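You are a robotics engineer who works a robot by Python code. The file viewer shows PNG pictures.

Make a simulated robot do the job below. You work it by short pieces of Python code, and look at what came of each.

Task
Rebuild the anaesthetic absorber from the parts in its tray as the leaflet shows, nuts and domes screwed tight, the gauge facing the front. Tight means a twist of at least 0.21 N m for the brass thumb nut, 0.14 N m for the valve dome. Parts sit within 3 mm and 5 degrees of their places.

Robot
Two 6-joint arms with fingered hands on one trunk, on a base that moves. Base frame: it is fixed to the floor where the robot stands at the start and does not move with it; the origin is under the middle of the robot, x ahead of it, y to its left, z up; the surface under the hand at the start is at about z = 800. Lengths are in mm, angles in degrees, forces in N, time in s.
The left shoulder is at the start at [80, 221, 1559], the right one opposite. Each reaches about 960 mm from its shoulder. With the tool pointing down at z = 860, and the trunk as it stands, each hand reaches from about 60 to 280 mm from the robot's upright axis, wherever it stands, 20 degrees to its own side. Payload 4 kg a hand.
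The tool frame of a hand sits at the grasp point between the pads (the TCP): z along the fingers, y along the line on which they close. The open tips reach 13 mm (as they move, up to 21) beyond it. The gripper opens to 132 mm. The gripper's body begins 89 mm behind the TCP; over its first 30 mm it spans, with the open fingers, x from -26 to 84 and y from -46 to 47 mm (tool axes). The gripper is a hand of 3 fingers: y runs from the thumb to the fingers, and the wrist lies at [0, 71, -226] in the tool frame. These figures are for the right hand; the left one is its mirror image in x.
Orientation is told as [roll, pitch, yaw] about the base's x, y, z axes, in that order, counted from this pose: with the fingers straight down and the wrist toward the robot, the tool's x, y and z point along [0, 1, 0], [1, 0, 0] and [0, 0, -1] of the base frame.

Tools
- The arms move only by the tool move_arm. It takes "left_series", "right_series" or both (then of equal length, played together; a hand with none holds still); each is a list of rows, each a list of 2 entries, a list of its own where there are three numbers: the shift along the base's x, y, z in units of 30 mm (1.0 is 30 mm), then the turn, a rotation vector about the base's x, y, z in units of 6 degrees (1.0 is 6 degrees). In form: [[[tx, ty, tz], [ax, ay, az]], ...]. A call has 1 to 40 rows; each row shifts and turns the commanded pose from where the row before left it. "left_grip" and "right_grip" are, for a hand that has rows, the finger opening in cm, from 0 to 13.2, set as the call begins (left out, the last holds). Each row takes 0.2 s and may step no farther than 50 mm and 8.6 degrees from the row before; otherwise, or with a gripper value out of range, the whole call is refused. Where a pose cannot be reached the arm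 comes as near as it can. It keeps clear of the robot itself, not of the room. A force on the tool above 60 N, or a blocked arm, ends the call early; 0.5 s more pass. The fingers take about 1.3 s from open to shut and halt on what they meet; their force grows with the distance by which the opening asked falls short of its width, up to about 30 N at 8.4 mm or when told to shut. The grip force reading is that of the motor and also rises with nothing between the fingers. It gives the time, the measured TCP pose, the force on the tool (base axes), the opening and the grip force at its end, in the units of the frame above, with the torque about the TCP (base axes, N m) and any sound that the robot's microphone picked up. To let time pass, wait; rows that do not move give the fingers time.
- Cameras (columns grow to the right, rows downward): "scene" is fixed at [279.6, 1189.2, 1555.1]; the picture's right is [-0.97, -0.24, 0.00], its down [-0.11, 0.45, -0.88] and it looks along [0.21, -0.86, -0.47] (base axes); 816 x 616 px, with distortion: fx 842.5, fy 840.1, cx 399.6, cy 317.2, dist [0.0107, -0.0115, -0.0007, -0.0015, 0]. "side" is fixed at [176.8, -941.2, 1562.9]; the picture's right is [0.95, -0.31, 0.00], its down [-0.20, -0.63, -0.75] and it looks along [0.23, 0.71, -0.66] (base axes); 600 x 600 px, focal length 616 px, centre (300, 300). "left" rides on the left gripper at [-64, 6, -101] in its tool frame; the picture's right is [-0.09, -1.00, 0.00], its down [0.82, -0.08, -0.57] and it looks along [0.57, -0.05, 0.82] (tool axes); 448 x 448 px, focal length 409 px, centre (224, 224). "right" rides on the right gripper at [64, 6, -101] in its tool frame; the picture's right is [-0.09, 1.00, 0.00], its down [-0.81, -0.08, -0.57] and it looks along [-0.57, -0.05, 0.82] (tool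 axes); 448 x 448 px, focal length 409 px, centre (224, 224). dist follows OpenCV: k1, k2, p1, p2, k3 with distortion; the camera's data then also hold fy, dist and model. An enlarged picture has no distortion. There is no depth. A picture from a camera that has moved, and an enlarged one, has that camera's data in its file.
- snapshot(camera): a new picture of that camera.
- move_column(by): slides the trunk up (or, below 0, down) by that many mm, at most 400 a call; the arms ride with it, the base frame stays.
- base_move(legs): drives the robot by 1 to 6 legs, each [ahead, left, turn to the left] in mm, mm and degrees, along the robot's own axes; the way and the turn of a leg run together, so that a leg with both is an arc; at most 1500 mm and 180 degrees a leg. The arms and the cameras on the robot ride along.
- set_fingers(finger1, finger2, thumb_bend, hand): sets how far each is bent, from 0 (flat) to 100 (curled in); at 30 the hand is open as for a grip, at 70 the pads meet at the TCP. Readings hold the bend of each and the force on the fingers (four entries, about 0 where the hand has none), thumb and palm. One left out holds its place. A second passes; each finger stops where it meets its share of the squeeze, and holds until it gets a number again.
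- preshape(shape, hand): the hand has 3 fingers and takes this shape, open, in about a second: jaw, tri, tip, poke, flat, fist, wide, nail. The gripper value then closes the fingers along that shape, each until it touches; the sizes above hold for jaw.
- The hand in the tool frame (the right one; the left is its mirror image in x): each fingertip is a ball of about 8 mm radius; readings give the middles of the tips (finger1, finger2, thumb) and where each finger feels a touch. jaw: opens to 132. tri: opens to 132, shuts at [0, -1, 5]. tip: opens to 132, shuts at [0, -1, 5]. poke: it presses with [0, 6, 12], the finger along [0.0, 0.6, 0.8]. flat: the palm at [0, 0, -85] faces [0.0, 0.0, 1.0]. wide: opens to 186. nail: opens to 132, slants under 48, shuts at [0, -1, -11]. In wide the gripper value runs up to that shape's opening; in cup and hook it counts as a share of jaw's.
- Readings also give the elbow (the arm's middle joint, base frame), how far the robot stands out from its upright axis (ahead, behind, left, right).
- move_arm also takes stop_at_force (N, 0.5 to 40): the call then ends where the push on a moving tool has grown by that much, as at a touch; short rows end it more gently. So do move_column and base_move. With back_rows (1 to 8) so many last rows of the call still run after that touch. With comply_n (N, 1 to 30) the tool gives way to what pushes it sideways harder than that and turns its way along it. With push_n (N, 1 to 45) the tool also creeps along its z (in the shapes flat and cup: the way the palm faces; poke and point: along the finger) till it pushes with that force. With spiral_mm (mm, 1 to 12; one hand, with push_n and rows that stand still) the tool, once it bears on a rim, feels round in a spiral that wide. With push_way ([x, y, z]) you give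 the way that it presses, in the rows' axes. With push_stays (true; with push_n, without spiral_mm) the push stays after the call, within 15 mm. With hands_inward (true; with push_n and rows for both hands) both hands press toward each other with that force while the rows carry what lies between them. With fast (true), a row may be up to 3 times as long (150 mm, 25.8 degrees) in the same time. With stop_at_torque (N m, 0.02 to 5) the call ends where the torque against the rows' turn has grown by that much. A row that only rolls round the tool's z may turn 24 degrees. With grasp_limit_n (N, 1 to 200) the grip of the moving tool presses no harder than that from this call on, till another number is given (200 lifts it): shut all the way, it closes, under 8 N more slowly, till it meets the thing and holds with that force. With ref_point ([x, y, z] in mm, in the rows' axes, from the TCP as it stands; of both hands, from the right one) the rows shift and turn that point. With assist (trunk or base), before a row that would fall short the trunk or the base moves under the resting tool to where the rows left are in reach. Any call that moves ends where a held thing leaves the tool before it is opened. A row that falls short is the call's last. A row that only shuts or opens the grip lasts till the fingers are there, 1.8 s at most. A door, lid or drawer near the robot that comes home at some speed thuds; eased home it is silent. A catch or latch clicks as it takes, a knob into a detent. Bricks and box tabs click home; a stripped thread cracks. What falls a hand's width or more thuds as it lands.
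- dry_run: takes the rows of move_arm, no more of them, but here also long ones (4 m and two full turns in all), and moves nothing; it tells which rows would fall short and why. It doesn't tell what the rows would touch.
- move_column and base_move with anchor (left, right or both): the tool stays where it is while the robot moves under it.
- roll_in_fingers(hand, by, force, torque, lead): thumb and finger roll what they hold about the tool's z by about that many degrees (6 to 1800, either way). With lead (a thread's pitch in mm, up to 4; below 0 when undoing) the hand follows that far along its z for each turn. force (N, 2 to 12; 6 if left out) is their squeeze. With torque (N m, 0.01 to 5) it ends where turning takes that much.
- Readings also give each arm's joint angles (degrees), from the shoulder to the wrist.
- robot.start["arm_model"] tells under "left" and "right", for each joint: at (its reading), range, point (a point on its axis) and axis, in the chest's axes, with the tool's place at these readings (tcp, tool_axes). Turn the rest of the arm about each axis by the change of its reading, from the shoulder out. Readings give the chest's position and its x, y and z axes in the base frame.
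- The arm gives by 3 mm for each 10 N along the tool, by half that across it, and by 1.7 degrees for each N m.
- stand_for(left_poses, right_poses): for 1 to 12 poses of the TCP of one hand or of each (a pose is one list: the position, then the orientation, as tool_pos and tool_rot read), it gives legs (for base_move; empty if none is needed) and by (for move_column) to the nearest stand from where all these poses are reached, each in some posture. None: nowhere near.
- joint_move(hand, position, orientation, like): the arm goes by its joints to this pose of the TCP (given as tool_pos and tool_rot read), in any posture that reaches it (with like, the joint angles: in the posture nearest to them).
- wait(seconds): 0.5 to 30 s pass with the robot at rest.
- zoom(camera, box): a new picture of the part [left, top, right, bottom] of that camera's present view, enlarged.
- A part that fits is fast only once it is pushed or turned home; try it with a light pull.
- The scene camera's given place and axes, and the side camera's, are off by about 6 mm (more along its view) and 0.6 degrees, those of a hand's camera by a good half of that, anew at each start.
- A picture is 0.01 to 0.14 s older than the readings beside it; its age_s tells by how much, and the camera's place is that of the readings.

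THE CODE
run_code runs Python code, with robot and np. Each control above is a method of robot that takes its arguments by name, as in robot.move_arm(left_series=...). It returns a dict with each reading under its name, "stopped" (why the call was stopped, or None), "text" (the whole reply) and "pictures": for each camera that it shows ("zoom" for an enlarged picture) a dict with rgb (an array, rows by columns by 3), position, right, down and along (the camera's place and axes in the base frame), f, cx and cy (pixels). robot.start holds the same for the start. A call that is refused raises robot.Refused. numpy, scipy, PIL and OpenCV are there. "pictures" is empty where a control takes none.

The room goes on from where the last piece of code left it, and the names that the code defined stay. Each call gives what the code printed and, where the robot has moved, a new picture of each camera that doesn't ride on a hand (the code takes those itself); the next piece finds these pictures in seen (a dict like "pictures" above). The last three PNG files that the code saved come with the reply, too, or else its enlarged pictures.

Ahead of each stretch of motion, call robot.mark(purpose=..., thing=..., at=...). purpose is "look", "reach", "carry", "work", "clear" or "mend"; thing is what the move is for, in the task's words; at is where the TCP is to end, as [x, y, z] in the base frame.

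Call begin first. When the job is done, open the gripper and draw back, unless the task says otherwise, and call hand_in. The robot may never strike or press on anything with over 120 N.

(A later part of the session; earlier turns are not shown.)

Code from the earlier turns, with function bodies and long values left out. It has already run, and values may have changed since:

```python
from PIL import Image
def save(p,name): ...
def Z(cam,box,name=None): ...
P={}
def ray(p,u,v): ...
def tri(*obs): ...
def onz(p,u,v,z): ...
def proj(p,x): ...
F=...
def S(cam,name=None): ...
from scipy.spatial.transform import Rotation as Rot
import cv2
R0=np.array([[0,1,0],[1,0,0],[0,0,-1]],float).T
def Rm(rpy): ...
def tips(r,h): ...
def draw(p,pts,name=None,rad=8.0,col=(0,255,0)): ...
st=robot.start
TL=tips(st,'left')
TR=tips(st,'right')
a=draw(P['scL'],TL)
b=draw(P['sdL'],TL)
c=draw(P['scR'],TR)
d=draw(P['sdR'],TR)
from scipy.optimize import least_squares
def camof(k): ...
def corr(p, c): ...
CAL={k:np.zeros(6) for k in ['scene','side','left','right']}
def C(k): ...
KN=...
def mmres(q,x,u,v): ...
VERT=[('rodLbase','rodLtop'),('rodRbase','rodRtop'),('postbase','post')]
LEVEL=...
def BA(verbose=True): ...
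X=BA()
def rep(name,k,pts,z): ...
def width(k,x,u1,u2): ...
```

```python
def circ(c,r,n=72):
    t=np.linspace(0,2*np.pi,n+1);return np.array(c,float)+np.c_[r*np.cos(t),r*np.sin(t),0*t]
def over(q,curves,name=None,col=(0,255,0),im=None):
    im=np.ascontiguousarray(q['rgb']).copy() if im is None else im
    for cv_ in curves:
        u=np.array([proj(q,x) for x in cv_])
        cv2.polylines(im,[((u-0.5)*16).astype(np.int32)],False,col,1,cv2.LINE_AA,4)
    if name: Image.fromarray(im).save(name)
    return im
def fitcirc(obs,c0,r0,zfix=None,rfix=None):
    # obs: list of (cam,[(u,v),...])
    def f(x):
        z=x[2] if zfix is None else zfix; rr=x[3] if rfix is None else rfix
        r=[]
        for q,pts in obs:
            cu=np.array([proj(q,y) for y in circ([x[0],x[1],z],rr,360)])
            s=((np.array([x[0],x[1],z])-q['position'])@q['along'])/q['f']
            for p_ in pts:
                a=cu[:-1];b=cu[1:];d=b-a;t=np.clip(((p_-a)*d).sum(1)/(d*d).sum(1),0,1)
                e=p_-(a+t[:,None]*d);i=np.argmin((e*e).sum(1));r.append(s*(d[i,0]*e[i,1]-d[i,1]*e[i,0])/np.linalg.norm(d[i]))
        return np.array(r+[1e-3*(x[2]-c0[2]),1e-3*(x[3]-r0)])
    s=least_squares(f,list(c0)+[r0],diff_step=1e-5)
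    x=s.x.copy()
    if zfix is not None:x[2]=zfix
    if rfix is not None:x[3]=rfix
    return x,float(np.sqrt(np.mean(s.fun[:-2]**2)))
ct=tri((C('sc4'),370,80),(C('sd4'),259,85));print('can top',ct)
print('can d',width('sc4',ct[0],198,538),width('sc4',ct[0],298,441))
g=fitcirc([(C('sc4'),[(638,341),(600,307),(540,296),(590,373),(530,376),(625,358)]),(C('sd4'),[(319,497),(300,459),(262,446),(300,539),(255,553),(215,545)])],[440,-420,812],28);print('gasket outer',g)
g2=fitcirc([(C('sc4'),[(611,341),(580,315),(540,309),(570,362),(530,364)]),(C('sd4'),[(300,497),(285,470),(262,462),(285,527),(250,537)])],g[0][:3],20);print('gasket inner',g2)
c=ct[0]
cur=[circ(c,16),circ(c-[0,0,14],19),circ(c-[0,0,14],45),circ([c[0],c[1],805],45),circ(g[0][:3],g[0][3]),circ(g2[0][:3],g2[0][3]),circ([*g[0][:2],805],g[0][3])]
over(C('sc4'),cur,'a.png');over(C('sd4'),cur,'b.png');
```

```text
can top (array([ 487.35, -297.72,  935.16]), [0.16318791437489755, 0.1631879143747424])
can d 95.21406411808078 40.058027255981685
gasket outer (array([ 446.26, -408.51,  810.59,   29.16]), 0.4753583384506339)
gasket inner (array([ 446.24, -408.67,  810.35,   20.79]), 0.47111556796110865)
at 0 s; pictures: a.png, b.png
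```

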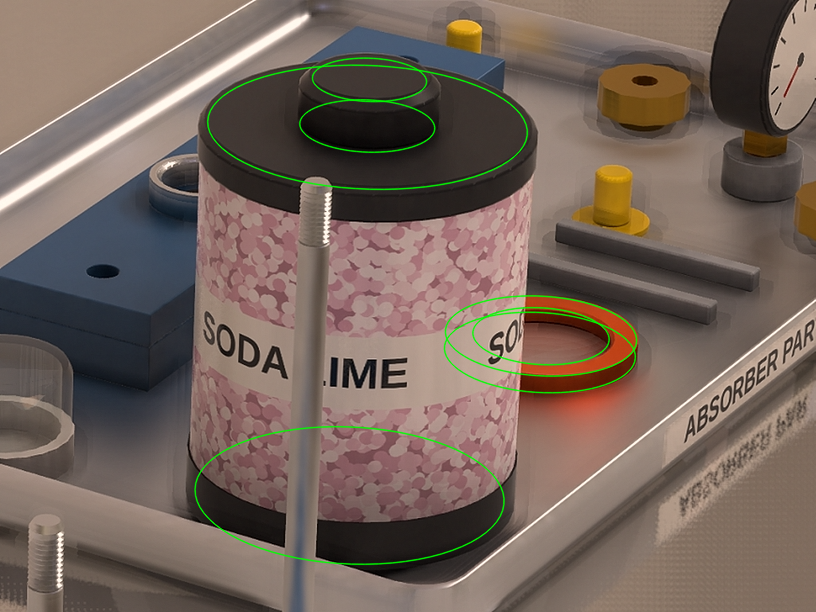

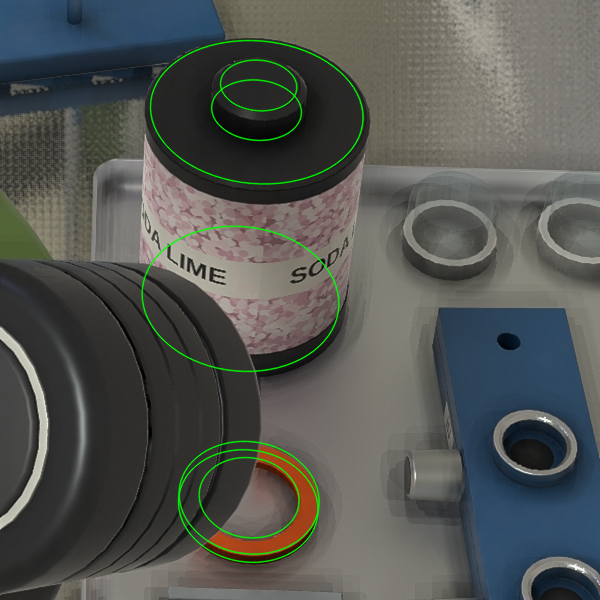

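```python
AM=robot.start['arm_model']
def fk(h,q,chest=None,allp=False):
    m=AM[h];R=np.eye(3);t=np.zeros(3);pts=[]
    for i in range(7):
        a=np.array(m['axis'][i]);p=np.array(m['point'][i]);pts.append(R@p+t)
        if np.linalg.norm(a)<.5: continue
        Ri=Rot.from_rotvec(a/np.linalg.norm(a)*np.radians(q[i]-m['at'][i])).as_matrix()
        t=t+R@(p-Ri@p);R=R@Ri
    c=np.array([3.7,-1.2,1559.7]) if chest is None else np.array(chest)
    out=(R@np.array(m['tcp'])+t+c,R@np.array(m['tool_axes']).T)
    return out+([x+c for x in pts],) if allp else out
def ik(h,pos,R,q0,chest=None):
    idx=[0,1,3,4,5,6];rg=np.array(AM[h]['range'])[idx]
    def f(x):
        q=np.zeros(7);q[idx]=x;p,Rr=fk(h,q,chest)
        return np.r_[p-pos,200*Rot.from_matrix(Rr@R.T).as_rotvec()]
    s=least_squares(f,np.clip(np.array(q0)[idx],rg[:,0]+.1,rg[:,1]-.1),bounds=(rg[:,0],rg[:,1]),max_nfev=40)
    q=np.zeros(7);q[idx]=s.x
    return q,np.linalg.norm(s.fun)
print(fk('right',AM['right']['at']))
# fast analytic check: wrist pitch and stretch
def quick(h,pos,R,chest):
    m=AM[h];S_=np.array(m['point'][1])+chest
    W=np.array(pos)+R@np.array([0,71,-226.])
    L1=np.linalg.norm(np.array(m['point'][3])-m['point'][1]);L2=np.linalg.norm(np.array(m['point'][5])-m['point'][3])
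    d=W-S_;r=np.hypot(d[0],d[1]);D=np.linalg.norm(d)
    if D>L1+L2-4: return None
    a=np.arctan2(d[2],r)-np.arccos((L1*L1+D*D-L2*L2)/(2*L1*D))
    e=np.r_[d[:2]/r*np.cos(a),np.sin(a)]*L1
    fdir=(d-e)/L2
    fl=R@np.array([0,-0.64,0.768])
    return np.degrees(np.arccos(fdir@fl)),D,S_+e
print(quick('left',st['left_tool_pos'],Rm([0,0,0]),np.array([3.7,-1.2,1559.7])))
print(quick('right',st['right_tool_pos'],Rm([0,0,0]),np.array([3.7,-1.2,1559.7])))
T={'gasket':[446,-408,811],'spig':[485,-6,826],'can':[487,-298,910],'canp':[485,-6,935],'head':[546,-474,817],'headp':[485,-6,1010],'nutA':[364,-517,814],'nutB':[437,-598,814],'rodL':[499,93,985],'rodR':[472,-105,985],'discB':[501,-621,818],'domeB':[652,-317,825],'gauge':[392,-552,855],'post':[547,-14,1080]}
for dz in (0,-80,-160,-240):
    print('dz',dz)
    for k,p in T.items():
        s=''
        for yaw in range(-180,181,30):
            a=quick('right',p,Rm([0,0,yaw]),np.array([3.7,-1.2,1559.7+dz]))
            s+='%5s'%('-' if a is None else '%d'%a[0])
        print('%7s'%k,s)
```

```text
(array([ 213.9, -623.9,  944.3]), array([[ 0.,  1.,  0.],
       [ 1., -0., -0.],
       [-0.,  0., -1.]]))
(np.float64(107.08262763224006), np.float64(709.3811810303399), array([ 353.72,  220.82, 1300.82]))
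(np.float64(102.57146732350998), np.float64(600.1300775665222), array([ 130.62, -319.6 , 1200.13]))
dz 0
 gasket    35   55   72   85   90   92   91   86   75   58   38   24   35
   spig    36   26   38   58   73   82    -    -    -   81   72   55   36
    can    43   57   77   94  107  115  116  110   98   82   63   46   43
   canp    53   46   55   73   91  105  114  117  113  103   88   70   53
   head    29    -    -    -    -    -    -    -    -    -   31   19   29
  headp    64   58   66   83  100  116  126  130  125  114   98   80   64
   nutA    48   67   82   90   93   93   90   81   66   46   28   29   48
   nutB    41    -    -    -    -    -    -    -    -   39   22   23   41
   rodL    62   52   56   71   88  103  113  117  115  108   95   79   62
   rodR    57   56   70   88  106  120  128  129  121  108   90   71   57
  discB     -    -    -    -    -    -    -    -    -    -    -    -    -
  domeB     -    -    -    -    -    -    -    -    -    -    -    -    -
  gauge    52   71   85   94   97   96   93   84   69   50   34   35   52
   post    71   68   76   91  108  123  133  135  129  117  101   84   71
dz -80
 gasket    47   66   84   99  109  113  110  102   88   69   50   39   47
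   spig    49   41   51   69   87  100  108  110  107   99   84   66   49
    can    56   69   87  105  120  128  130  123  110   92   74   59   56
   canp    65   59   67   83  101  117  127  131  126  115   99   81   65
   head    44   61   77   85    -    -    -    -   78   63   46   36   44
  headp    77   71   78   93  110  126  138  142  137  124  108   91   77
   nutA    59   78   95  107  113  112  106   94   77   57   41   42   59
   nutB    54   72   85    -    -    -    -   84   70   52   38   39   54
   rodL    73   65   68   81   98  114  126  131  129  120  105   89   73
   rodR    70   69   81   99  116  131  141  141  132  118  100   83   70
  discB    47   62    -    -    -    -    -    -   62   49   35   34   47
  domeB    34   47   62    -    -    -    -    -    -   66   53   38   34
  gauge    63   82   98  110  116  116  109   97   80   61   47   48   63
   post    83   80   87  101  116  132  143  147  139  126  110   95   83
dz -160
 gasket    59   76   95  111  122  127  124  114   98   80   62   52   59
   spig    61   54   63   80   97  113  123  126  122  111   95   77   61
    can    70   80   97  115  130  141  142  134  120  102   85   72   70
   canp    77   72   79   94  111  127  139  143  137  125  108   91   77
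   head    57   72   89  103  111  113  111  104   91   74   58   50   57
  headp    89   85   90  103  119  135  148  154  147  133  117  101   89
   nutA    70   89  106  119  127  127  119  105   87   68   54   55   70
   nutB    66   83   99  110  115  114  109   97   81   64   52   52   66
   rodL    85   77   80   92  107  123  136  143  140  129  114   98   85
   rodR    84   83   93  109  125  141  153  153  142  127  110   95   84
  discB    60   76   90    -    -    -    -   91   78   62   49   48   60
  domeB    49   59   75   90    -    -    -    -   93   81   65   51   49
  gauge    75   92  109  123  130  130  121  107   90   73   60   61   75
   post    95   93   98  109  124  139  153  157  148  133  118  104   95
dz -240
 gasket    71   87  105  122  134  140  136  124  108   90   74   66   71
   spig    73   67   75   90  107  123  135  139  134  121  105   88   73
    can    84   93  107  124  140  152  154  144  129  112   96   85   84
   canp    90   86   91  104  119  135  149  155  147  133  117  102   90
   head    69   83   99  114  125  129  126  116  101   84   70   63   69
  headp   101   98  102  113  126  142  157  165  155  140  124  111  101
   nutA    81   99  116  131  140  139  130  115   97   80   68   68   81
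   nutB    77   93  109  122  129  129  121  108   91   75   64   65   77
   rodL    95   89   92  101  115  130  145  153  150  137  122  107   95
   rodR    98   98  105  118  133  149  163  164  151  135  120  106   98
  discB    72   87  102  113  117  117  114  103   89   73   62   61   72
  domeB    61   71   86  101  113  119  119  116  106   92   76   64   61
  gauge    86  102  119  133  142  142  132  117  100   84   73   74   86
   post   106  104  108  117  130  145  160  165  154  139  124  113  106
at 0 s; pictures: none, as the robot has not moved
```

```python
P['sd7']=Z('side',[300,285,530,570]);P['sd0']=Z('side',[0,0,600,600]);P['sc5']=Z('scene',[370,190,590,330]);P['sc0']=Z('scene',[0,0,816,616])
print('tray corners',tri((C('sc5'),24,343),(C('sd7'),410,101)),tri((C('sc5'),380,132),(C('sd7'),520,568)),tri((C('sc5'),757,217),(C('sd7'),73,552)),tri((C('sc5'),440,472),(C('sd7'),88,95)))
rep('rails','sd1',[(145,40),(383,48),(145,128),(388,137)],811)
rep('ports','sd7',[(268,275),(300,275),(279,363),(314,363)],818)
rep('table edge','sd0',[(115,595),(260,130)],802)
rep('table edge','sc0',[(735,222),(310,612)],802)
print('dome tops')
for z in (834,838,842):
    pass
cur=[]
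for k in ('domeAring','domeBring'):
    c=X[k];cur+=[circ(c,21.6),circ([c[0],c[1],804.6],21.6),circ([c[0],c[1],834.6],20)]
over(C('sc2'),cur,'a.png');over(C('sd2'),cur,'b.png')
cur=[]
for k in ('nutA','nutB'):
    c=X[k];cur+=[circ(c,15.5),circ(c-[0,0,11],15.5),circ([c[0],c[1],804.6],8)]
for k in ('discA','discB'):
    c=X[k];cur+=[circ(c,6),circ([c[0],c[1],806.6],12.2),circ([c[0],c[1],804.6],12.2)]
over(C('sc1'),cur,'c.png');
```

```text
tray corners (array([ 693.87, -302.75,  824.97]), [0.5437812848578651, 0.5437812848580369]) (array([ 558.11, -670.45,  821.35]), [0.21329658271337515, 0.21329658271370888]) (array([ 312.72, -579.84,  823.63]), [2.71734404664489, 2.7173440466450254]) (array([ 449.34, -210.55,  821.56]), [1.3260195162897583, 1.3260195162897206])
rails [array([ 397.6, -443.3,  811. ]), array([ 462.5, -467.4,  811. ]), array([ 387.1, -471.3,  811. ]), array([ 451.6, -495.5,  811. ])]
ports [array([ 511., -424.,  818.]), array([ 533. , -431.2,  818. ]), array([ 486.2, -494.3,  818. ]), array([ 508.7, -501.7,  818. ])]
table edge [array([  72.6, -554.2,  802. ]), array([573.7, 603.5, 802. ])]
table edge [array([ -55.7, -802. ,  802. ]), array([537.4, 557.6, 802. ])]
dome tops
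at 0 s; pictures: a.png, b.png, c.png
```

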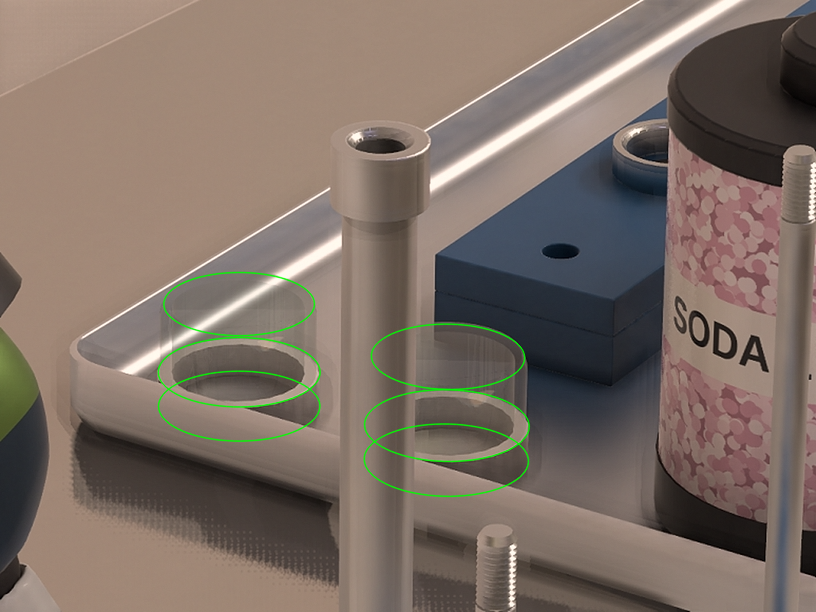

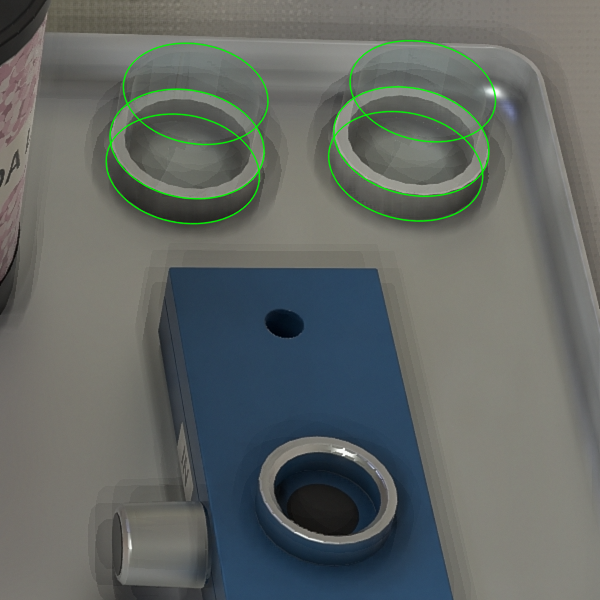

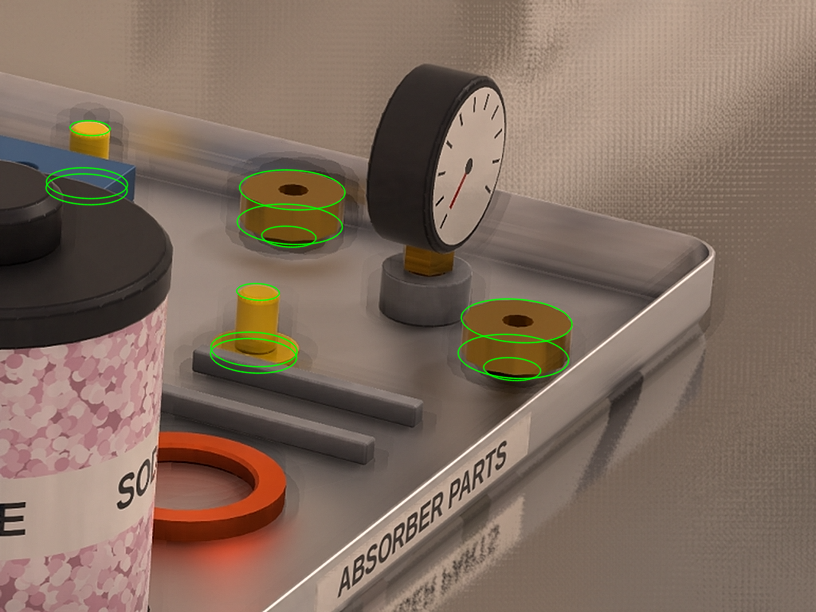

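```python
def rv(a,deg): return Rot.from_rotvec(np.array(a)/np.linalg.norm(a)*np.radians(deg)).as_matrix()
ZM={}
for h in ('left','right'):
    m=AM[h];R=np.eye(3);t=np.zeros(3);ax=[];pt=[]
    for i in range(7):
        a=np.array(m['axis'][i]);p=np.array(m['point'][i]);pt.append(R@p+t);ax.append(R@a)
        if np.linalg.norm(a)<.5: continue
        Ri=rv(a,-m['at'][i]);t=t+R@(p-Ri@p);R=R@Ri
    ZM[h]=dict(ax=ax,pt=pt,tcp=R@np.array(m['tcp'])+t,R=R@np.array(m['tool_axes']).T)
    print(h,np.array(ax),np.array(pt),ZM[h]['R'].T@(pt[5]-ZM[h]['tcp']))
CH=np.array([3.7,-1.2,1559.7])
def aik(h,pos,R,dz=0,chest=None):
    z=ZM[h];ch=(CH if chest is None else np.array(chest))+[0,0,dz]
    w=z['R'].T@(z['pt'][5]-z['tcp']);W=np.array(pos)+R@w-ch
    S_=z['pt'][1];d=W-S_;r=np.hypot(d[0],d[1]);D=np.linalg.norm(d)
    u=z['pt'][3]-S_;v=z['pt'][5]-z['pt'][3];L1=np.linalg.norm(u);L2=np.linalg.norm(v)
    if D>L1+L2: return None
    q1=np.degrees(np.arctan2(d[1],d[0]))*np.sign(z['ax'][0][2])
    a=np.arctan2(d[2],r)-np.arccos((L1*L1+D*D-L2*L2)/(2*L1*D))
    q2=np.degrees(a-np.arctan2(u[2],u[0]))
    b=np.arctan2(d[2]-L1*np.sin(a),r-L1*np.cos(a))
    q4=np.degrees(b-np.arctan2(v[2],v[0]))-q2
    Ra=rv(z['ax'][0],q1)@rv(z['ax'][1],q2)@rv(z['ax'][3],q4)
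    Rw=Ra.T@R@z['R'].T
    e1=z['ax'][4]/np.linalg.norm(z['ax'][4]);e2=z['ax'][5]-e1*(e1@z['ax'][5]);e2/=np.linalg.norm(e2);B=np.c_[e1,e2,np.cross(e1,e2)]
    e=Rot.from_matrix(B.T@Rw@B).as_euler('XYX',degrees=True);s7=np.sign(z['ax'][6]@e1)
    wrap=lambda x:(x+180)%360-180
    return np.array([q1,q2,0,q4,wrap(e[0]+180),-e[1],wrap(s7*(e[2]+180))])
print(aik('right',st['right_tool_pos'],Rm(st['right_tool_rot'])),aik('left',st['left_tool_pos'],Rm(st['left_tool_rot'])))
def margin(h,q):
    if q is None: return -99
    rg=np.array(AM[h]['range']);i=[0,1,3,4,5,6]
    return min(np.minimum(q[i]-rg[i,0],rg[i,1]-q[i]))
for dz in (0,-60,-100,-140):
    print('dz',dz,'\n       ',''.join('%4d'%y for y in range(0,360,15)))
    for k,p in T.items():
        print('%7s'%k,''.join('%4s'%(lambda m:'.' if m<0 else int(m))(margin('right',aik('right',p,Rm([0,0,y]),dz))) for y in range(0,360,15)))
```

```text
left [[-0.  0.  1.]
 [ 0. -1.  0.]
 [ 0.  0.  0.]
 [-0. -1.  0.]
 [-0.  0.  1.]
 [-0. -1.  0.]
 [-0.  0.  1.]] [[  76.    222.4   103.7 ]
 [  76.2   222.3     0.1 ]
 [  76.51  222.18 -112.42]
 [ 115.07  221.9  -374.78]
 [  77.35  221.86 -484.38]
 [  77.96  221.6  -716.96]
 [  78.13  221.59 -786.97]] [  -0.     70.74 -225.64]
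right [[ 0. -0. -1.]
 [-0. -1.  0.]
 [ 0.  0.  0.]
 [-0. -1.  0.]
 [ 0. -0. -1.]
 [-0. -1.  0.]
 [ 0. -0. -1.]] [[  76.   -219.3   104.1 ]
 [  76.23 -219.44    0.5 ]
 [  76.54 -219.48 -111.98]
 [ 115.09 -219.7  -374.36]
 [  77.36 -219.84 -483.93]
 [  77.99 -220.07 -716.47]
 [  78.11 -220.12 -786.48]] [   0.02   70.81 -225.6 ]
[  62.86   11.28    0.     79.37  -37.06 -107.76  -68.99] [  -0.1    40.81    0.     32.46   -0.06 -113.51    0.15]
dz 0 
           0  15  30  45  60  75  90 105 120 135 150 165 180 195 210 225 240 255 270 285 300 315 330 345
 gasket   17  19  22  27  34  42  51  61  51  28   .  17  43  62  55  45  37  30  24  20  17  16  16  16
   spig    .   .   .   .   .  16  27  31  38  46  55  60  43  18   .  25  48  59  52  43  36  30  27   .
    can    .   .   .   3  10  18  27  37  46  41  21   .   9  30  48  42  32  23  15   7   1   .   .   .
   canp    .   .   .   .   .   .   5  13  21  30  39  48  31  11   .  16  36  45  36  27  18  10   4   .
   head    .   .   .   .   .   .  16  31  37  29   .  23  38  32  21   .   .   .   .   .   .   .   .   .
  headp    .   .   .   .   .   .   .   3  11  20  29  37  25   8   .  13  30  35  26  18   9   0   .   .
   nutA   19  23  28  35  44  53  63  45  20   .  25  49  52  51  43  34  27  22  18  16  15  14  15  16
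   nutB    .   .   .   .   .  27  36  41  23   .  29  40  35  25   .   .   .   .   .   .   .   .   .   .
   rodL    .   .   .   .   .   .   0   7  14  22  30  39  37  20   1   2  22  39  38  30  21  13   6   0
   rodR    .   .   .   .   .   .   1  10  19  28  37  31  13   .  10  28  39  30  21  12   3   .   .   .
  discB    .   .   .   .   .   .   .   .   .   .   .   .   .   .   .   .   .   .   .   .   .   .   .   .
  domeB    .   .   .   .   .   .   .   .   .   .   .  13   .   .   .   .   .   .   .   .   .   .   .   .
  gauge   15  19  25  32  40  50  57  39  16   .  21  43  53  48  39  30  23  18  14  12  11  11  11  12
   post    .   .   .   .   .   .   .   0   8  17  24  31  17   1   .  14  29  26  18  10   2   .   .   .
dz -60 
           0  15  30  45  60  75  90 105 120 135 150 165 180 195 210 225 240 255 270 285 300 315 330 345
 gasket    2   5  10  17  24  33  43  52  43  22   .  13  36  54  46  37  28  20  13   7   3   0   .   0
   spig    4   2   2   3   5   8  13  20  28  36  46  53  35  13   .  20  40  52  43  34  25  18  12   7
    can    .   .   .   .   2  10  19  29  38  35  18   .   6  26  42  34  25  15   7   .   .   .   .   .
   canp    .   .   .   .   .   .   .   5  13  22  31  39  26   8   .  13  31  37  28  19  11   2   .   .
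   head    .   .   .  18  33  42  49  55  42  20   .  15  38  55  50  43  35  22   .   .   .   .   .   .
  headp    .   .   .   .   .   .   .   .   4  13  21  29  22   6   .  10  26  27  19  10   2   .   .   .
   nutA    6  11  18  26  35  45  55  38  15   .  19  41  52  43  34  25  17  10   5   1   .   .   .   2
   nutB    .   .  30  35  43  51  57  38  15   .  20  42  54  49  41  34  27   .   .   .   .   .   .   .
   rodL    .   .   .   .   .   .   .   .   6  14  23  31  33  17   0   1  18  34  30  22  14   6   .   .
   rodR    .   .   .   .   .   .   .   3  11  20  29  27  11   .   7  24  30  22  13   4   .   .   .   .
  discB    .   .   .   .   .  24  35  41  23   .  17  42  37  27   .   .   .   .   .   .   .   .   .   .
  domeB    .   .   .   .   .   .   .  26  37  43  28   2   9  35  42  34  21   .   .   .   .   .   .   .
  gauge    2   8  15  23  32  41  50  33  12   .  17  37  48  39  30  21  13   7   1   .   .   .   .   .
   post    .   .   .   .   .   .   .   .   2  10  17  23  14   0   .  12  24  18  11   3   .   .   .   .
dz -100 
           0  15  30  45  60  75  90 105 120 135 150 165 180 195 210 225 240 255 270 285 300 315 330 345
 gasket    .   .   4  11  19  28  37  47  39  19   .  11  32  49  41  31  22  14   6   0   .   .   .   .
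   spig    .   .   .   .   .   1   7  14  22  31  40  48  31  11   .  17  36  47  38  28  20  12   5   0
    can    .   .   .   .   .   5  14  23  32  32  16   .   5  23  37  29  20  10   2   .   .   .   .   .
   canp    .   .   .   .   .   .   .   0   8  17  26  34  24   7   .  12  28  31  23  14   6   .   .   .
   head    .  16  17  21  27  35  43  52  37  17   .  13  34  51  45  37  29  22  17  16   .   .   .   .
  headp    .   .   .   .   .   .   .   .   0   8  16  23  19   5   .   9  23  21  14   6   .   .   .   .
   nutA    .   5  12  21  30  39  49  34  13   .  17  37  47  38  28  19  11   4   .   .   .   .   .   .
   nutB   13  16  21  28  36  45  51  34  13   .  17  38  52  43  34  27  20  15  12  12   .   .   .  12
   rodL    .   .   .   .   .   .   .   .   2  10  18  26  30  15   .   0  16  31  25  17   9   1   .   .
   rodR    .   .   .   .   .   .   .   .   7  15  23  24   9   .   6  21  25  17   8   0   .   .   .   .
  discB    .   .   .  16  34  43  50  40  18   .  14  36  50  44  36  22   .   .   .   .   .   .   .   .
  domeB    .   .   .   .   .  18  35  44  50  44  24   0   7  29  49  49  42  31   .   .   .   .   .   .
  gauge    .   2   9  18  27  36  45  29  10   .  15  34  43  34  25  16   8   0   .   .   .   .   .   .
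   post    .   .   .   .   .   .   .   .   .   5  12  18  13   .   .  10  19  13   7   .   .   .   .   .
dz -140 
           0  15  30  45  60  75  90 105 120 135 150 165 180 195 210 225 240 255 270 285 300 315 330 345
 gasket    .   .   .   5  13  22  32  41  36  17   .   9  29  45  36  26  17   8   0   .   .   .   .   .
   spig    .   .   .   .   .   .   1   8  17  26  35  43  28   9   .  15  33  41  32  23  14   6   .   .
    can    .   .   .   .   .   1   9  18  27  29  14   .   4  21  31  23  14   6   .   .   .   .   .   .
   canp    .   .   .   .   .   .   .   .   3  12  20  28  21   6   .  10  25  26  18  10   1   .   .   .
   head    1   4   8  14  21  29  38  46  34  15   .  11  30  47  39  31  23  15   9   5   2   0   0   0
  headp    .   .   .   .   .   .   .   .   .   3  11  17  17   4   .   7  20  16   9   1   .   .   .   .
   nutA    .   .   7  15  25  34  43  31  11   .  15  33  42  33  23  14   6   .   .   .   .   .   .   .
   nutB    3   8  15  22  30  39  47  30  11   .  15  34  46  37  29  20  13   7   2   .   .   .   .   0
   rodL    .   .   .   .   .   .   .   .   .   5  13  21  27  13   .   0  14  26  20  13   5   .   .   .
   rodR    .   .   .   .   .   .   .   .   2  10  17  22   8   .   5  19  19  11   3   .   .   .   .   .
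  discB    .   .  23  28  34  42  50  35  15   .  11  32  49  44  36  29  24   .   .   .   .   .   .   .
  domeB    .   .   .   .  20  25  31  39  47  39  20   .   5  26  44  45  37  29  23  20   .   .   .   .
  gauge    .   .   4  13  21  30  39  27   9   .  13  30  37  28  19  11   2   .   .   .   .   .   .   .
   post    .   .   .   .   .   .   .   .   .   1   7  12  11   .   .   8  13   8   2   .   .   .   .   .
at 0 s; pictures: none, as the robot has not moved
```

```python
from scipy.spatial.transform import Slerp
ST=dict(robot.start)
def upd(r):
    global ST
    if 'right_tool_pos' in r: ST={**ST,**{k:v for k,v in r.items() if k!='pictures'}}
    return r
def pose(h='right'): return np.array(ST[h+'_tool_pos'],float),Rm(ST[h+'_tool_rot'])
def show(r=None,h='right'):
    r=r or ST
    print('t',r['t'],'stop:',r['stopped'],'| pos',r[h+'_tool_pos'],'rot',r[h+'_tool_rot'],'F',r[h+'_wrist_force'],'T',r[h+'_wrist_torque'],'w',r[h+'_grip_width'],'gf',r[h+'_grasp_force'],'ff',r[h+'_finger forces'],'tips',r[h+'_fingertips'],'q',r[h+'_joint angles'],'chest',r['chest position'])
    ex=[l for l in r['text'].split('\n') if not l.startswith(('left_','right_','t:','trunk','robot x','stands','chest'))]
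    if ex: print('   ',ex)
def path(wps,h='right',v=38,w=7,blend=40,n=None,start=None,nmin=2):
    p0,Rs=start or pose(h)
    ps=[p0]+[np.array(a,float) for a,_ in wps];Rl=[Rs]
    for _,b in wps: Rl.append(Rl[-1] if b is None else b)
    sl=Slerp(np.arange(len(ps)),Rot.from_matrix(Rl))
    V=[np.r_[p,i] for i,p in enumerate(ps)];D=[V[0]]
    for i in range(1,len(V)):
        if i<len(V)-1:
            la=np.linalg.norm((V[i]-V[i-1])[:3])+1e-6;lb=np.linalg.norm((V[i+1]-V[i])[:3])+1e-6
            a=V[i]+(V[i-1]-V[i])*min(.5,blend/la);b=V[i]+(V[i+1]-V[i])*min(.5,blend/lb)
            D+=[D[-1]+(a-D[-1])*t for t in np.linspace(0,1,31)[1:]]
            D+=[(1-t)**2*a+2*t*(1-t)*V[i]+t*t*b for t in np.linspace(0,1,21)[1:]]
        else: D+=[D[-1]+(V[i]-D[-1])*t for t in np.linspace(0,1,31)[1:]]
    D=np.array(D);D[:,3]=np.clip(D[:,3],0,len(ps)-1);Rr=sl(D[:,3])
    ds=np.maximum(np.linalg.norm(np.diff(D[:,:3],axis=0),axis=1)/v,np.degrees((Rr[1:]*Rr[:-1].inv()).magnitude())/w)+1e-9
    s=np.r_[0,np.cumsum(ds)];L=s[-1]
    if n is None: n=max(nmin,int(np.ceil(L+2.0)))
    sp=np.minimum(1,np.minimum(np.arange(n)+.8,n-np.arange(n)-.4)/2.5);u=np.r_[0,np.cumsum(sp)];u=u/u[-1]*L
    Q=np.array([np.interp(u,s,D[:,j]) for j in range(4)]).T
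    return Q[:,:3],sl(np.clip(Q[:,3],0,len(ps)-1))
def rows(pp):
    p,R=pp
    return [[list(map(float,(p[i+1]-p[i])/30)),list(map(float,(R[i+1]*R[i].inv()).as_rotvec(degrees=True)/6))] for i in range(len(p)-1)]
def chk(pp,h='right',dz=0):
    qs=[aik(h,p,R.as_matrix(),dz,ST['chest position']) for p,R in zip(*pp)]
    ms=[int(margin(h,q)) for q in qs]
    jump=max([np.abs(a-b).max() for a,b in zip(qs[1:],qs[:-1]) if a is not None and b is not None] or [0])
    print('n',len(qs)-1,'margins',ms,'max joint step',round(jump,1),'end q',qs[-1])
def go(wps,grip=None,v=38,w=7,blend=40,n=None,still=0,**kw):
    rw=rows(path(wps,v=v,w=w,blend=blend,n=n))+[[[0,0,0],[0,0,0]]]*still
    if grip is not None: kw['right_grip']=grip/10
    r=upd(robot.move_arm(right_series=rw,**kw));show(r);return r
def Y(y): return Rm([0,0,y])
GK=np.array([446.3,-408.6,804.6])
pr=path([([400,-470,950],Y(90)),([*GK[:2],900],Y(115)),([*GK[:2],860],None)]);chk(pr)
n=len(pr[0])-1
pl=path([([430,330,1000],Y(-30)),([200,420,980],Y(-60))],h='left',n=n);chk(pl,'left')
print(robot.dry_run(right_series=rows(pr),left_series=rows(pl))['text'])
q=aik('left',[200,420,980],Y(-60));pts=fk('left',q,allp=True)[2]
print([ (np.round(x),proj(C('sc0'),x).round()) for x in pts],proj(C('sc0'),[200,420,980]))
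```

```text
n 20 margins [7, 7, 9, 11, 13, 15, 18, 20, 23, 25, 28, 30, 33, 36, 40, 43, 47, 48, 46, 49, 50] max joint step 5.0 end q [  20.2    -1.53    0.     81.02  -34.    -54.1  -121.17]
n 20 margins [1, -1, -5, -9, -12, -14, -15, -16, -16, -14, -13, -10, -7, -3, 0, 4, 9, 15, 21, 24, 24] max joint step 9.9 end q [  41.52  -27.16    0.    122.87  -39.23  -87.09 -102.56]
left hand would fall short: row 1, 2, 3, 4, 5, 6, 7, 8, 9, 10, 11, 12, 13, 14, 15, 16, 17, 18, 19, 20 (row 1: joint 5 at its end (1 is at the shoulder); short by 6.0 mm and 1.0 degrees; the last pose is in reach with the trunk moved by -150.0 mm; with assist the robot looks for a place from which the rows are in reach)
left fingertips at the last pose, as now bent (base frame): [[225.0, 351.0, 976.0], [246.0, 363.0, 976.0], [161.0, 486.0, 977.0]]
right fingertips at the last pose, as now bent (base frame): [[402.0, -345.0, 856.0], [423.0, -335.0, 856.0], [476.0, -475.0, 856.0]]
[(array([  80.,  221., 1663.]), array([ 883., -282.])), (array([  80.,  221., 1560.]), array([ 852., -147.])), (array([  42.,  187., 1460.]), array([860., -34.])), (array([ -22.,  130., 1209.]), array([852., 187.])), (array([  62.,  204., 1182.]), array([781., 224.])), (array([ 236.,  358., 1205.]), array([630., 242.])), (array([ 213.,  397., 1152.]), array([646., 308.]))] [636.6  457.85]
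at 0 s; pictures: scene, side
```

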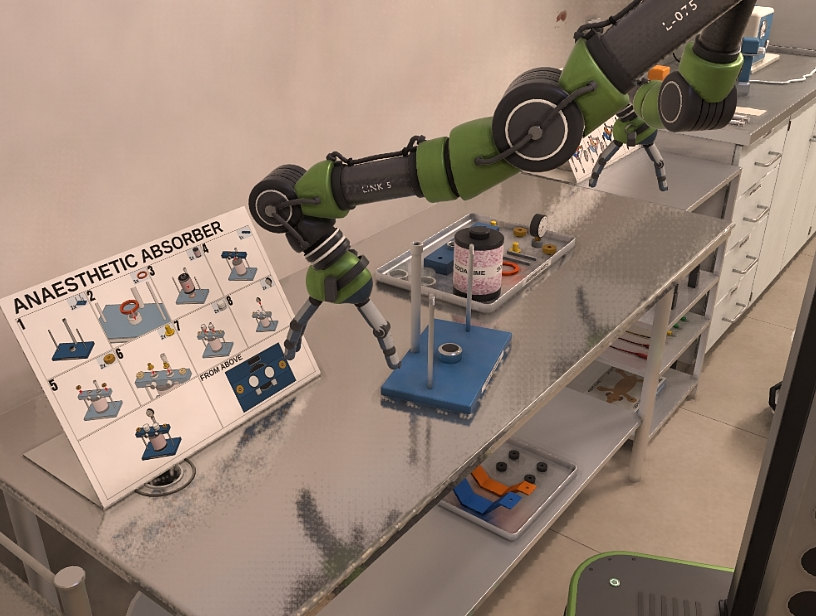

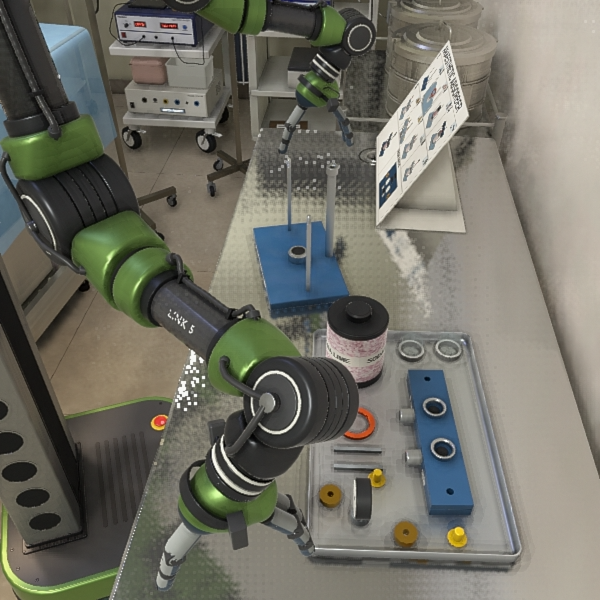

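```python
pl=path([([520,270,945],Rm([0,-14,0])),([210,390,945],Rm([0,-22,0]))],h='left',n=n);chk(pl,'left')
t=robot.dry_run(right_series=rows(pr),left_series=rows(pl))['text'];print(t)
if 'fall short' not in t or 'no row' in t.lower():
    robot.mark(purpose='reach',thing='gasket',at=[446.3,-408.6,860])
    r=upd(robot.move_arm(right_series=rows(pr),left_series=rows(pl),right_grip=7.6));show(r);show(r,'left')
    P['R1']=S('right','a.png')
```

```text
n 20 margins [1, 0, -3, -5, -5, -4, -4, -4, -4, -3, -3, -2, 0, 0, 2, 4, 6, 9, 11, 13, 13] max joint step 12.2 end q [  56.65  -27.84    0.    119.12  -15.4  -101.05  -58.31]
left hand would fall short: row 1, 2, 3, 4, 5, 6, 7, 8, 9, 10, 11, 12, 13, 14, 15, 16, 17, 18, 19, 20 (row 1: joint 5 at its end (1 is at the shoulder); short by 6.0 mm and 1.0 degrees; another posture of the arm reaches the last pose; with assist the robot looks for a place from which the rows are in reach)
left fingertips at the last pose, as now bent (base frame): [[279.0, 379.0, 970.0], [279.0, 403.0, 969.0], [140.0, 391.0, 914.0]]
right fingertips at the last pose, as now bent (base frame): [[402.0, -345.0, 856.0], [423.0, -335.0, 856.0], [476.0, -475.0, 856.0]]
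at 0 s; pictures: scene, side
```

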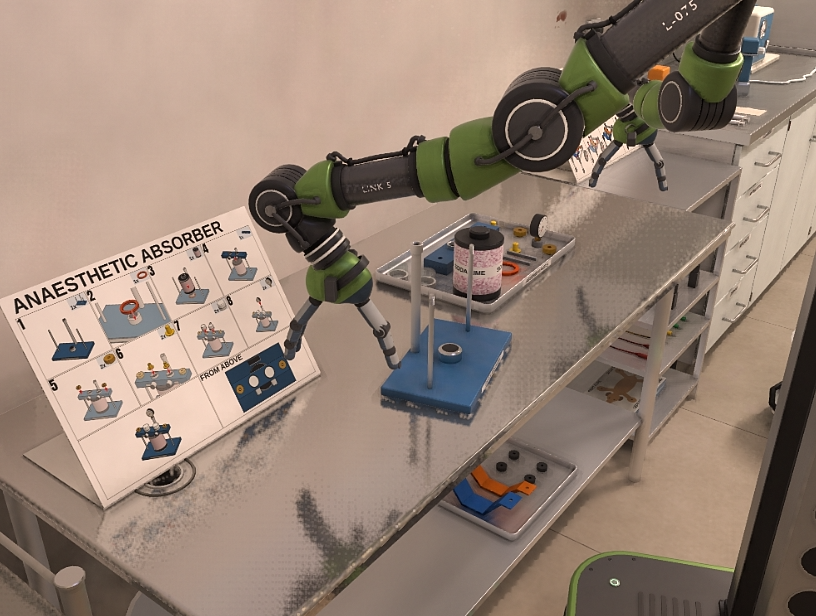

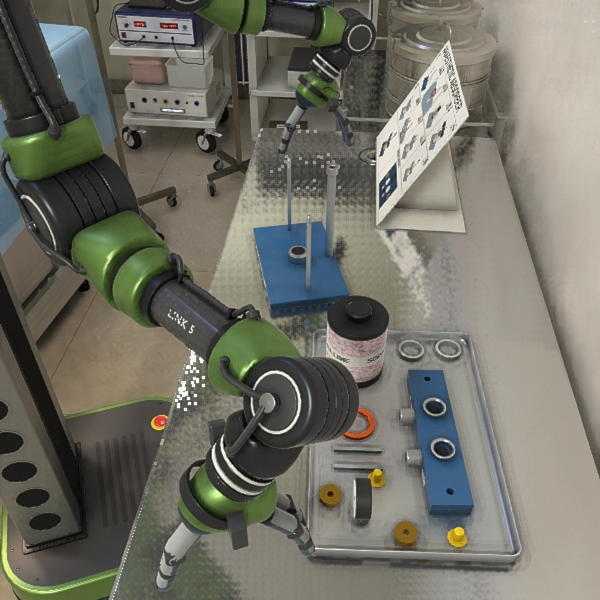

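```python
def jpath(h,qs,n):
    qs=np.array(qs,float);sp=np.minimum(1,np.minimum(np.arange(n)+.8,n-np.arange(n)-.4)/2.5);u=np.r_[0,np.cumsum(sp)];u/=u[-1]
    from scipy.interpolate import make_interp_spline
    f=make_interp_spline(np.linspace(0,1,len(qs)),qs,k=min(2,len(qs)-1))
    o=[fk(h,f(x),ST['chest position']) for x in u]
    return np.array([a for a,_ in o]),Rot.from_matrix([b for _,b in o])
q0=np.array(ST['left_joint angles'])
pl=jpath('left',[q0,[20,8,0,78,0,-104,0],[66,-18,0,106,0,-98,0]],n)
print(pl[0].round(),(pl[1][-1]*Rot.from_matrix(R0).inv()).as_euler('xyz',degrees=True))
print(robot.dry_run(left_series=rows(pl))['text'])
print([proj(C('sc0'),x).round() for x in fk('left',[66,-18,0,106,0,-98,0],allp=True)[2]],proj(C('sc0'),pl[0][-1]))
```

```text
[[599. 221. 946.]
 [599. 223. 942.]
 [597. 229. 934.]
 [593. 241. 924.]
 [586. 255. 917.]
 [578. 271. 910.]
 [567. 289. 905.]
 [554. 309. 902.]
 [539. 330. 899.]
 [521. 353. 898.]
 [500. 375. 897.]
 [477. 398. 897.]
 [450. 420. 898.]
 [421. 440. 899.]
 [390. 459. 901.]
 [356. 475. 903.]
 [320. 489. 905.]
 [282. 499. 907.]
 [243. 504. 909.]
 [218. 506. 910.]
 [209. 506. 911.]] [ -0.17 -30.01  66.08]
every row is in reach
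left fingertips at the last pose, as now bent (base frame): [[246.0, 562.0, 941.0], [224.0, 572.0, 941.0], [182.0, 449.0, 868.0]]
[array([ 883., -282.]), array([ 852., -147.]), array([833., -27.]), array([788., 201.]), array([753., 262.]), array([674., 350.]), array([667., 404.])] [619.54 559.31]
at 0 s; pictures: scene, side
```

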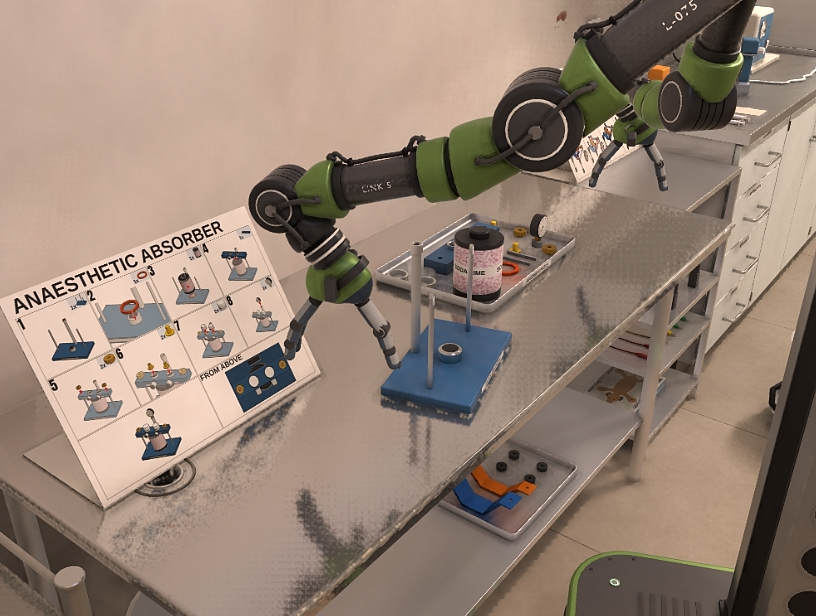

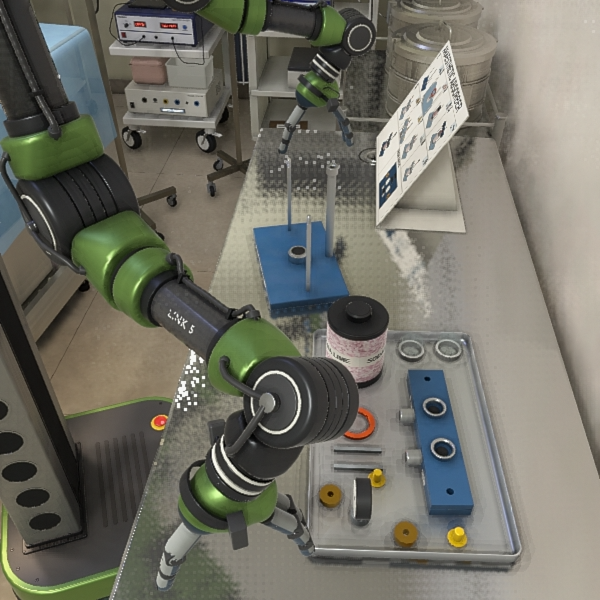

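```python
print('leaflet foot',onz(C('sc0'),105,505,802),onz(C('sc0'),320,375,802))
pl=jpath('left',[q0,[16,6,0,86,0,-107,0],[66,-22,0,117,0,-100,0]],n)
print(pl[0][::3].round())
t=robot.dry_run(right_series=rows(pr),left_series=rows(pl))['text'];print(t)
if 'fall short' not in t:
    robot.mark(purpose='reach',thing='gasket',at=[446.3,-408.6,860])
    r=upd(robot.move_arm(right_series=rows(pr),left_series=rows(pl),right_grip=7.6));show(r);show(r,'left')
    P['R1']=S('right','a.png')
```

```text
leaflet foot [860.81 451.69 802.  ] [686.4   78.33 802.  ]
[[599. 221. 946.]
 [597. 226. 932.]
 [576. 262. 925.]
 [533. 323. 929.]
 [465. 396. 939.]
 [368. 462. 951.]
 [246. 501. 962.]]
every row is in reach
left fingertips at the last pose, as now bent (base frame): [[243.0, 558.0, 1000.0], [222.0, 567.0, 1000.0], [183.0, 450.0, 916.0]]
right fingertips at the last pose, as now bent (base frame): [[402.0, -345.0, 856.0], [423.0, -335.0, 856.0], [476.0, -475.0, 856.0]]
t 5.2 stop: None | pos [442.9, -406.8, 860.1] rot [0.0, -0.1, 115.0] F [-0.9, -0.3, 0.5] T [-0.03, 0.04, -0.02] w 76.1 gf 0.1 ff [0.1, 0.0, 0.0, 0.1, 0.1, 0.1] tips [[12.5, 46.2, 4.6], [-12.3, 45.9, 4.6], [0.8, -47.2, 3.6]] q [20.3, -2.1, 0.0, 82.2, -33.6, -54.4, -121.8] chest [1.2, -0.5, 1558.6]
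    ["left joints allow a turn about the tool's z of: [60.0, -170.0]", "right joints allow a turn about the tool's z of: [310.0, -30.0]"]
t 5.2 stop: None | pos [206.9, 504.4, 962.3] rot [0.3, -34.7, 65.9] F [-1.0, 1.0, 0.2] T [-0.02, 0.02, -0.01] w 131.9 gf 0.0 ff [0.0, 0.0, 0.0, 0.0, 0.0, 0.0] tips [[-12.0, 73.7, 5.0], [12.3, 73.7, 4.8], [-0.5, -74.7, 3.8]] q [66.0, -21.9, 0.0, 116.7, -0.1, -100.0, 0.1] chest [1.2, -0.5, 1558.6]
    ["left joints allow a turn about the tool's z of: [60.0, -170.0]", "right joints allow a turn about the tool's z of: [310.0, -30.0]"]
at 5 s; pictures: scene, side, a.png
```

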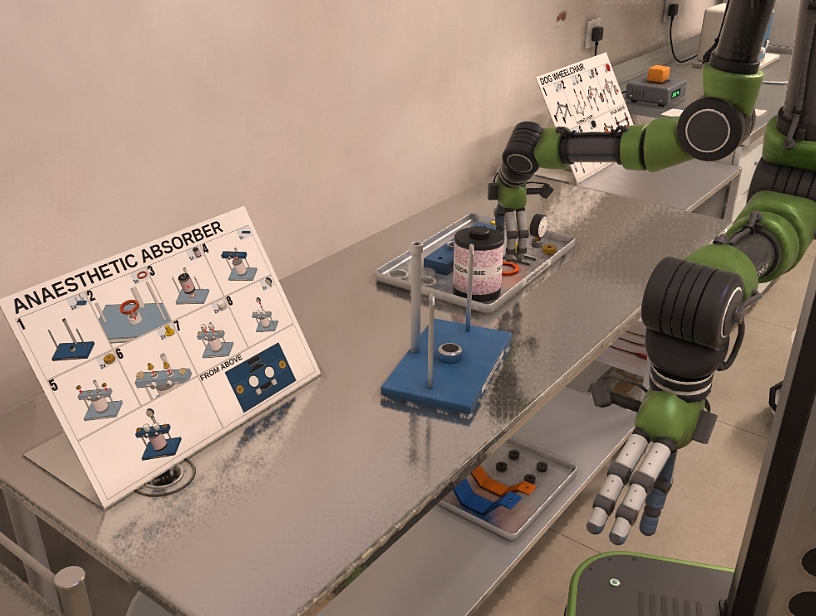

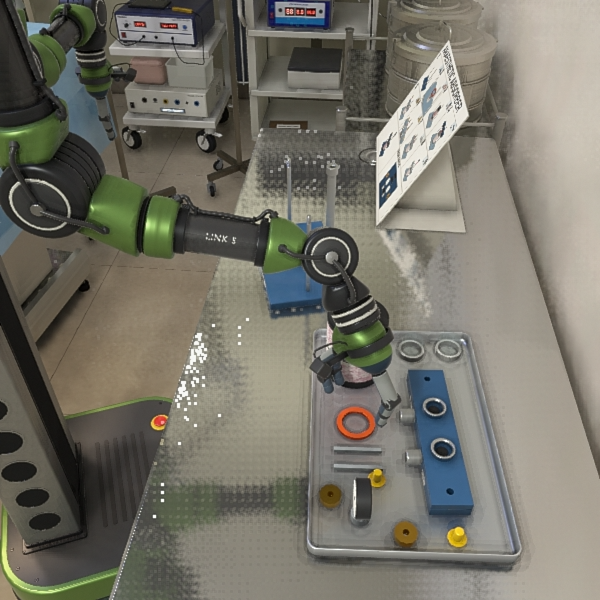

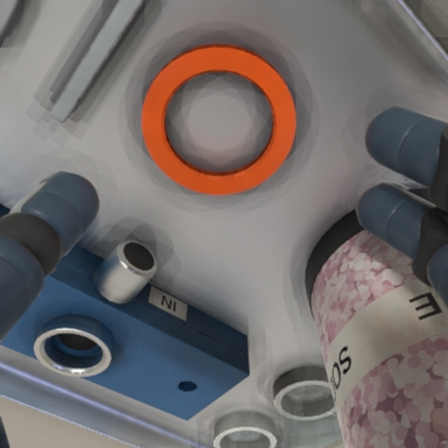

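```python
print(ST['robot x, y, heading'],ST['chest axes'])
im=P['R1']['rgb'].astype(int)
def orange(p):
    im=p['rgb'].astype(int);return ((im[...,0]-im[...,2])>90)&((im[...,0]-im[...,1])>60)
P['R1z']=Z('right',[120,20,320,220])
m=orange(P['R1z']).astype(np.uint8)
cs,hh=cv2.findContours(m,cv2.RETR_CCOMP,cv2.CHAIN_APPROX_NONE);cs=sorted(cs,key=len)[::-1][:2]
o=cs[0][:,0]+.5;i_=cs[1][:,0]+.5
o=o[o[:,1]>o[:,1].mean()];i_=i_[i_[:,1]<i_[:,1].mean()]
print(fitcirc([(C('R1z'),o[::10])],[446,-408,810.6],29,zfix=810.6),fitcirc([(C('R1z'),i_[::10])],[446,-408,810.6],21,zfix=810.6))
TR1=tips(ST,'right')
P['R1f']=Z('right',[0,0,448,448])
a=draw(C('R1f'),TR1);a=over(C('R1f'),[circ([446.3,-408.6,810.6],29.1),circ(X['headholeL'],5),circ(X['domeAring'],21.6),circ(X['domeBring'],21.6),circ([559,-438.7,838],17.3),circ([487.35,-297.7,804.6],48)],im=a)
Image.fromarray(a).resize((896,896),Image.LANCZOS).save('a.png')
P['sc6']=Z('scene',[465,160,585,280]);P['sd8']=Z('side',[305,330,415,450])
draw(C('sc6'),TR1,'b.png');a=draw(C('sd8'),TR1);over(C('sd8'),[circ([446.3,-408.6,810.6],29.1)],'c.png',im=a);
```

```text
[2.4, 0.1, 0.1] [[1.0, 0.0, -0.001], [0.0, 1.0, 0.0001], [0.001, -0.0001, 1.0]]
(array([ 440.89, -409.37,  810.6 ,   29.92]), 0.048515991856230435) (array([ 440.45, -409.49,  810.6 ,   21.45]), 0.075090162059716)
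at 5 s; pictures: a.png, b.png, c.png
```

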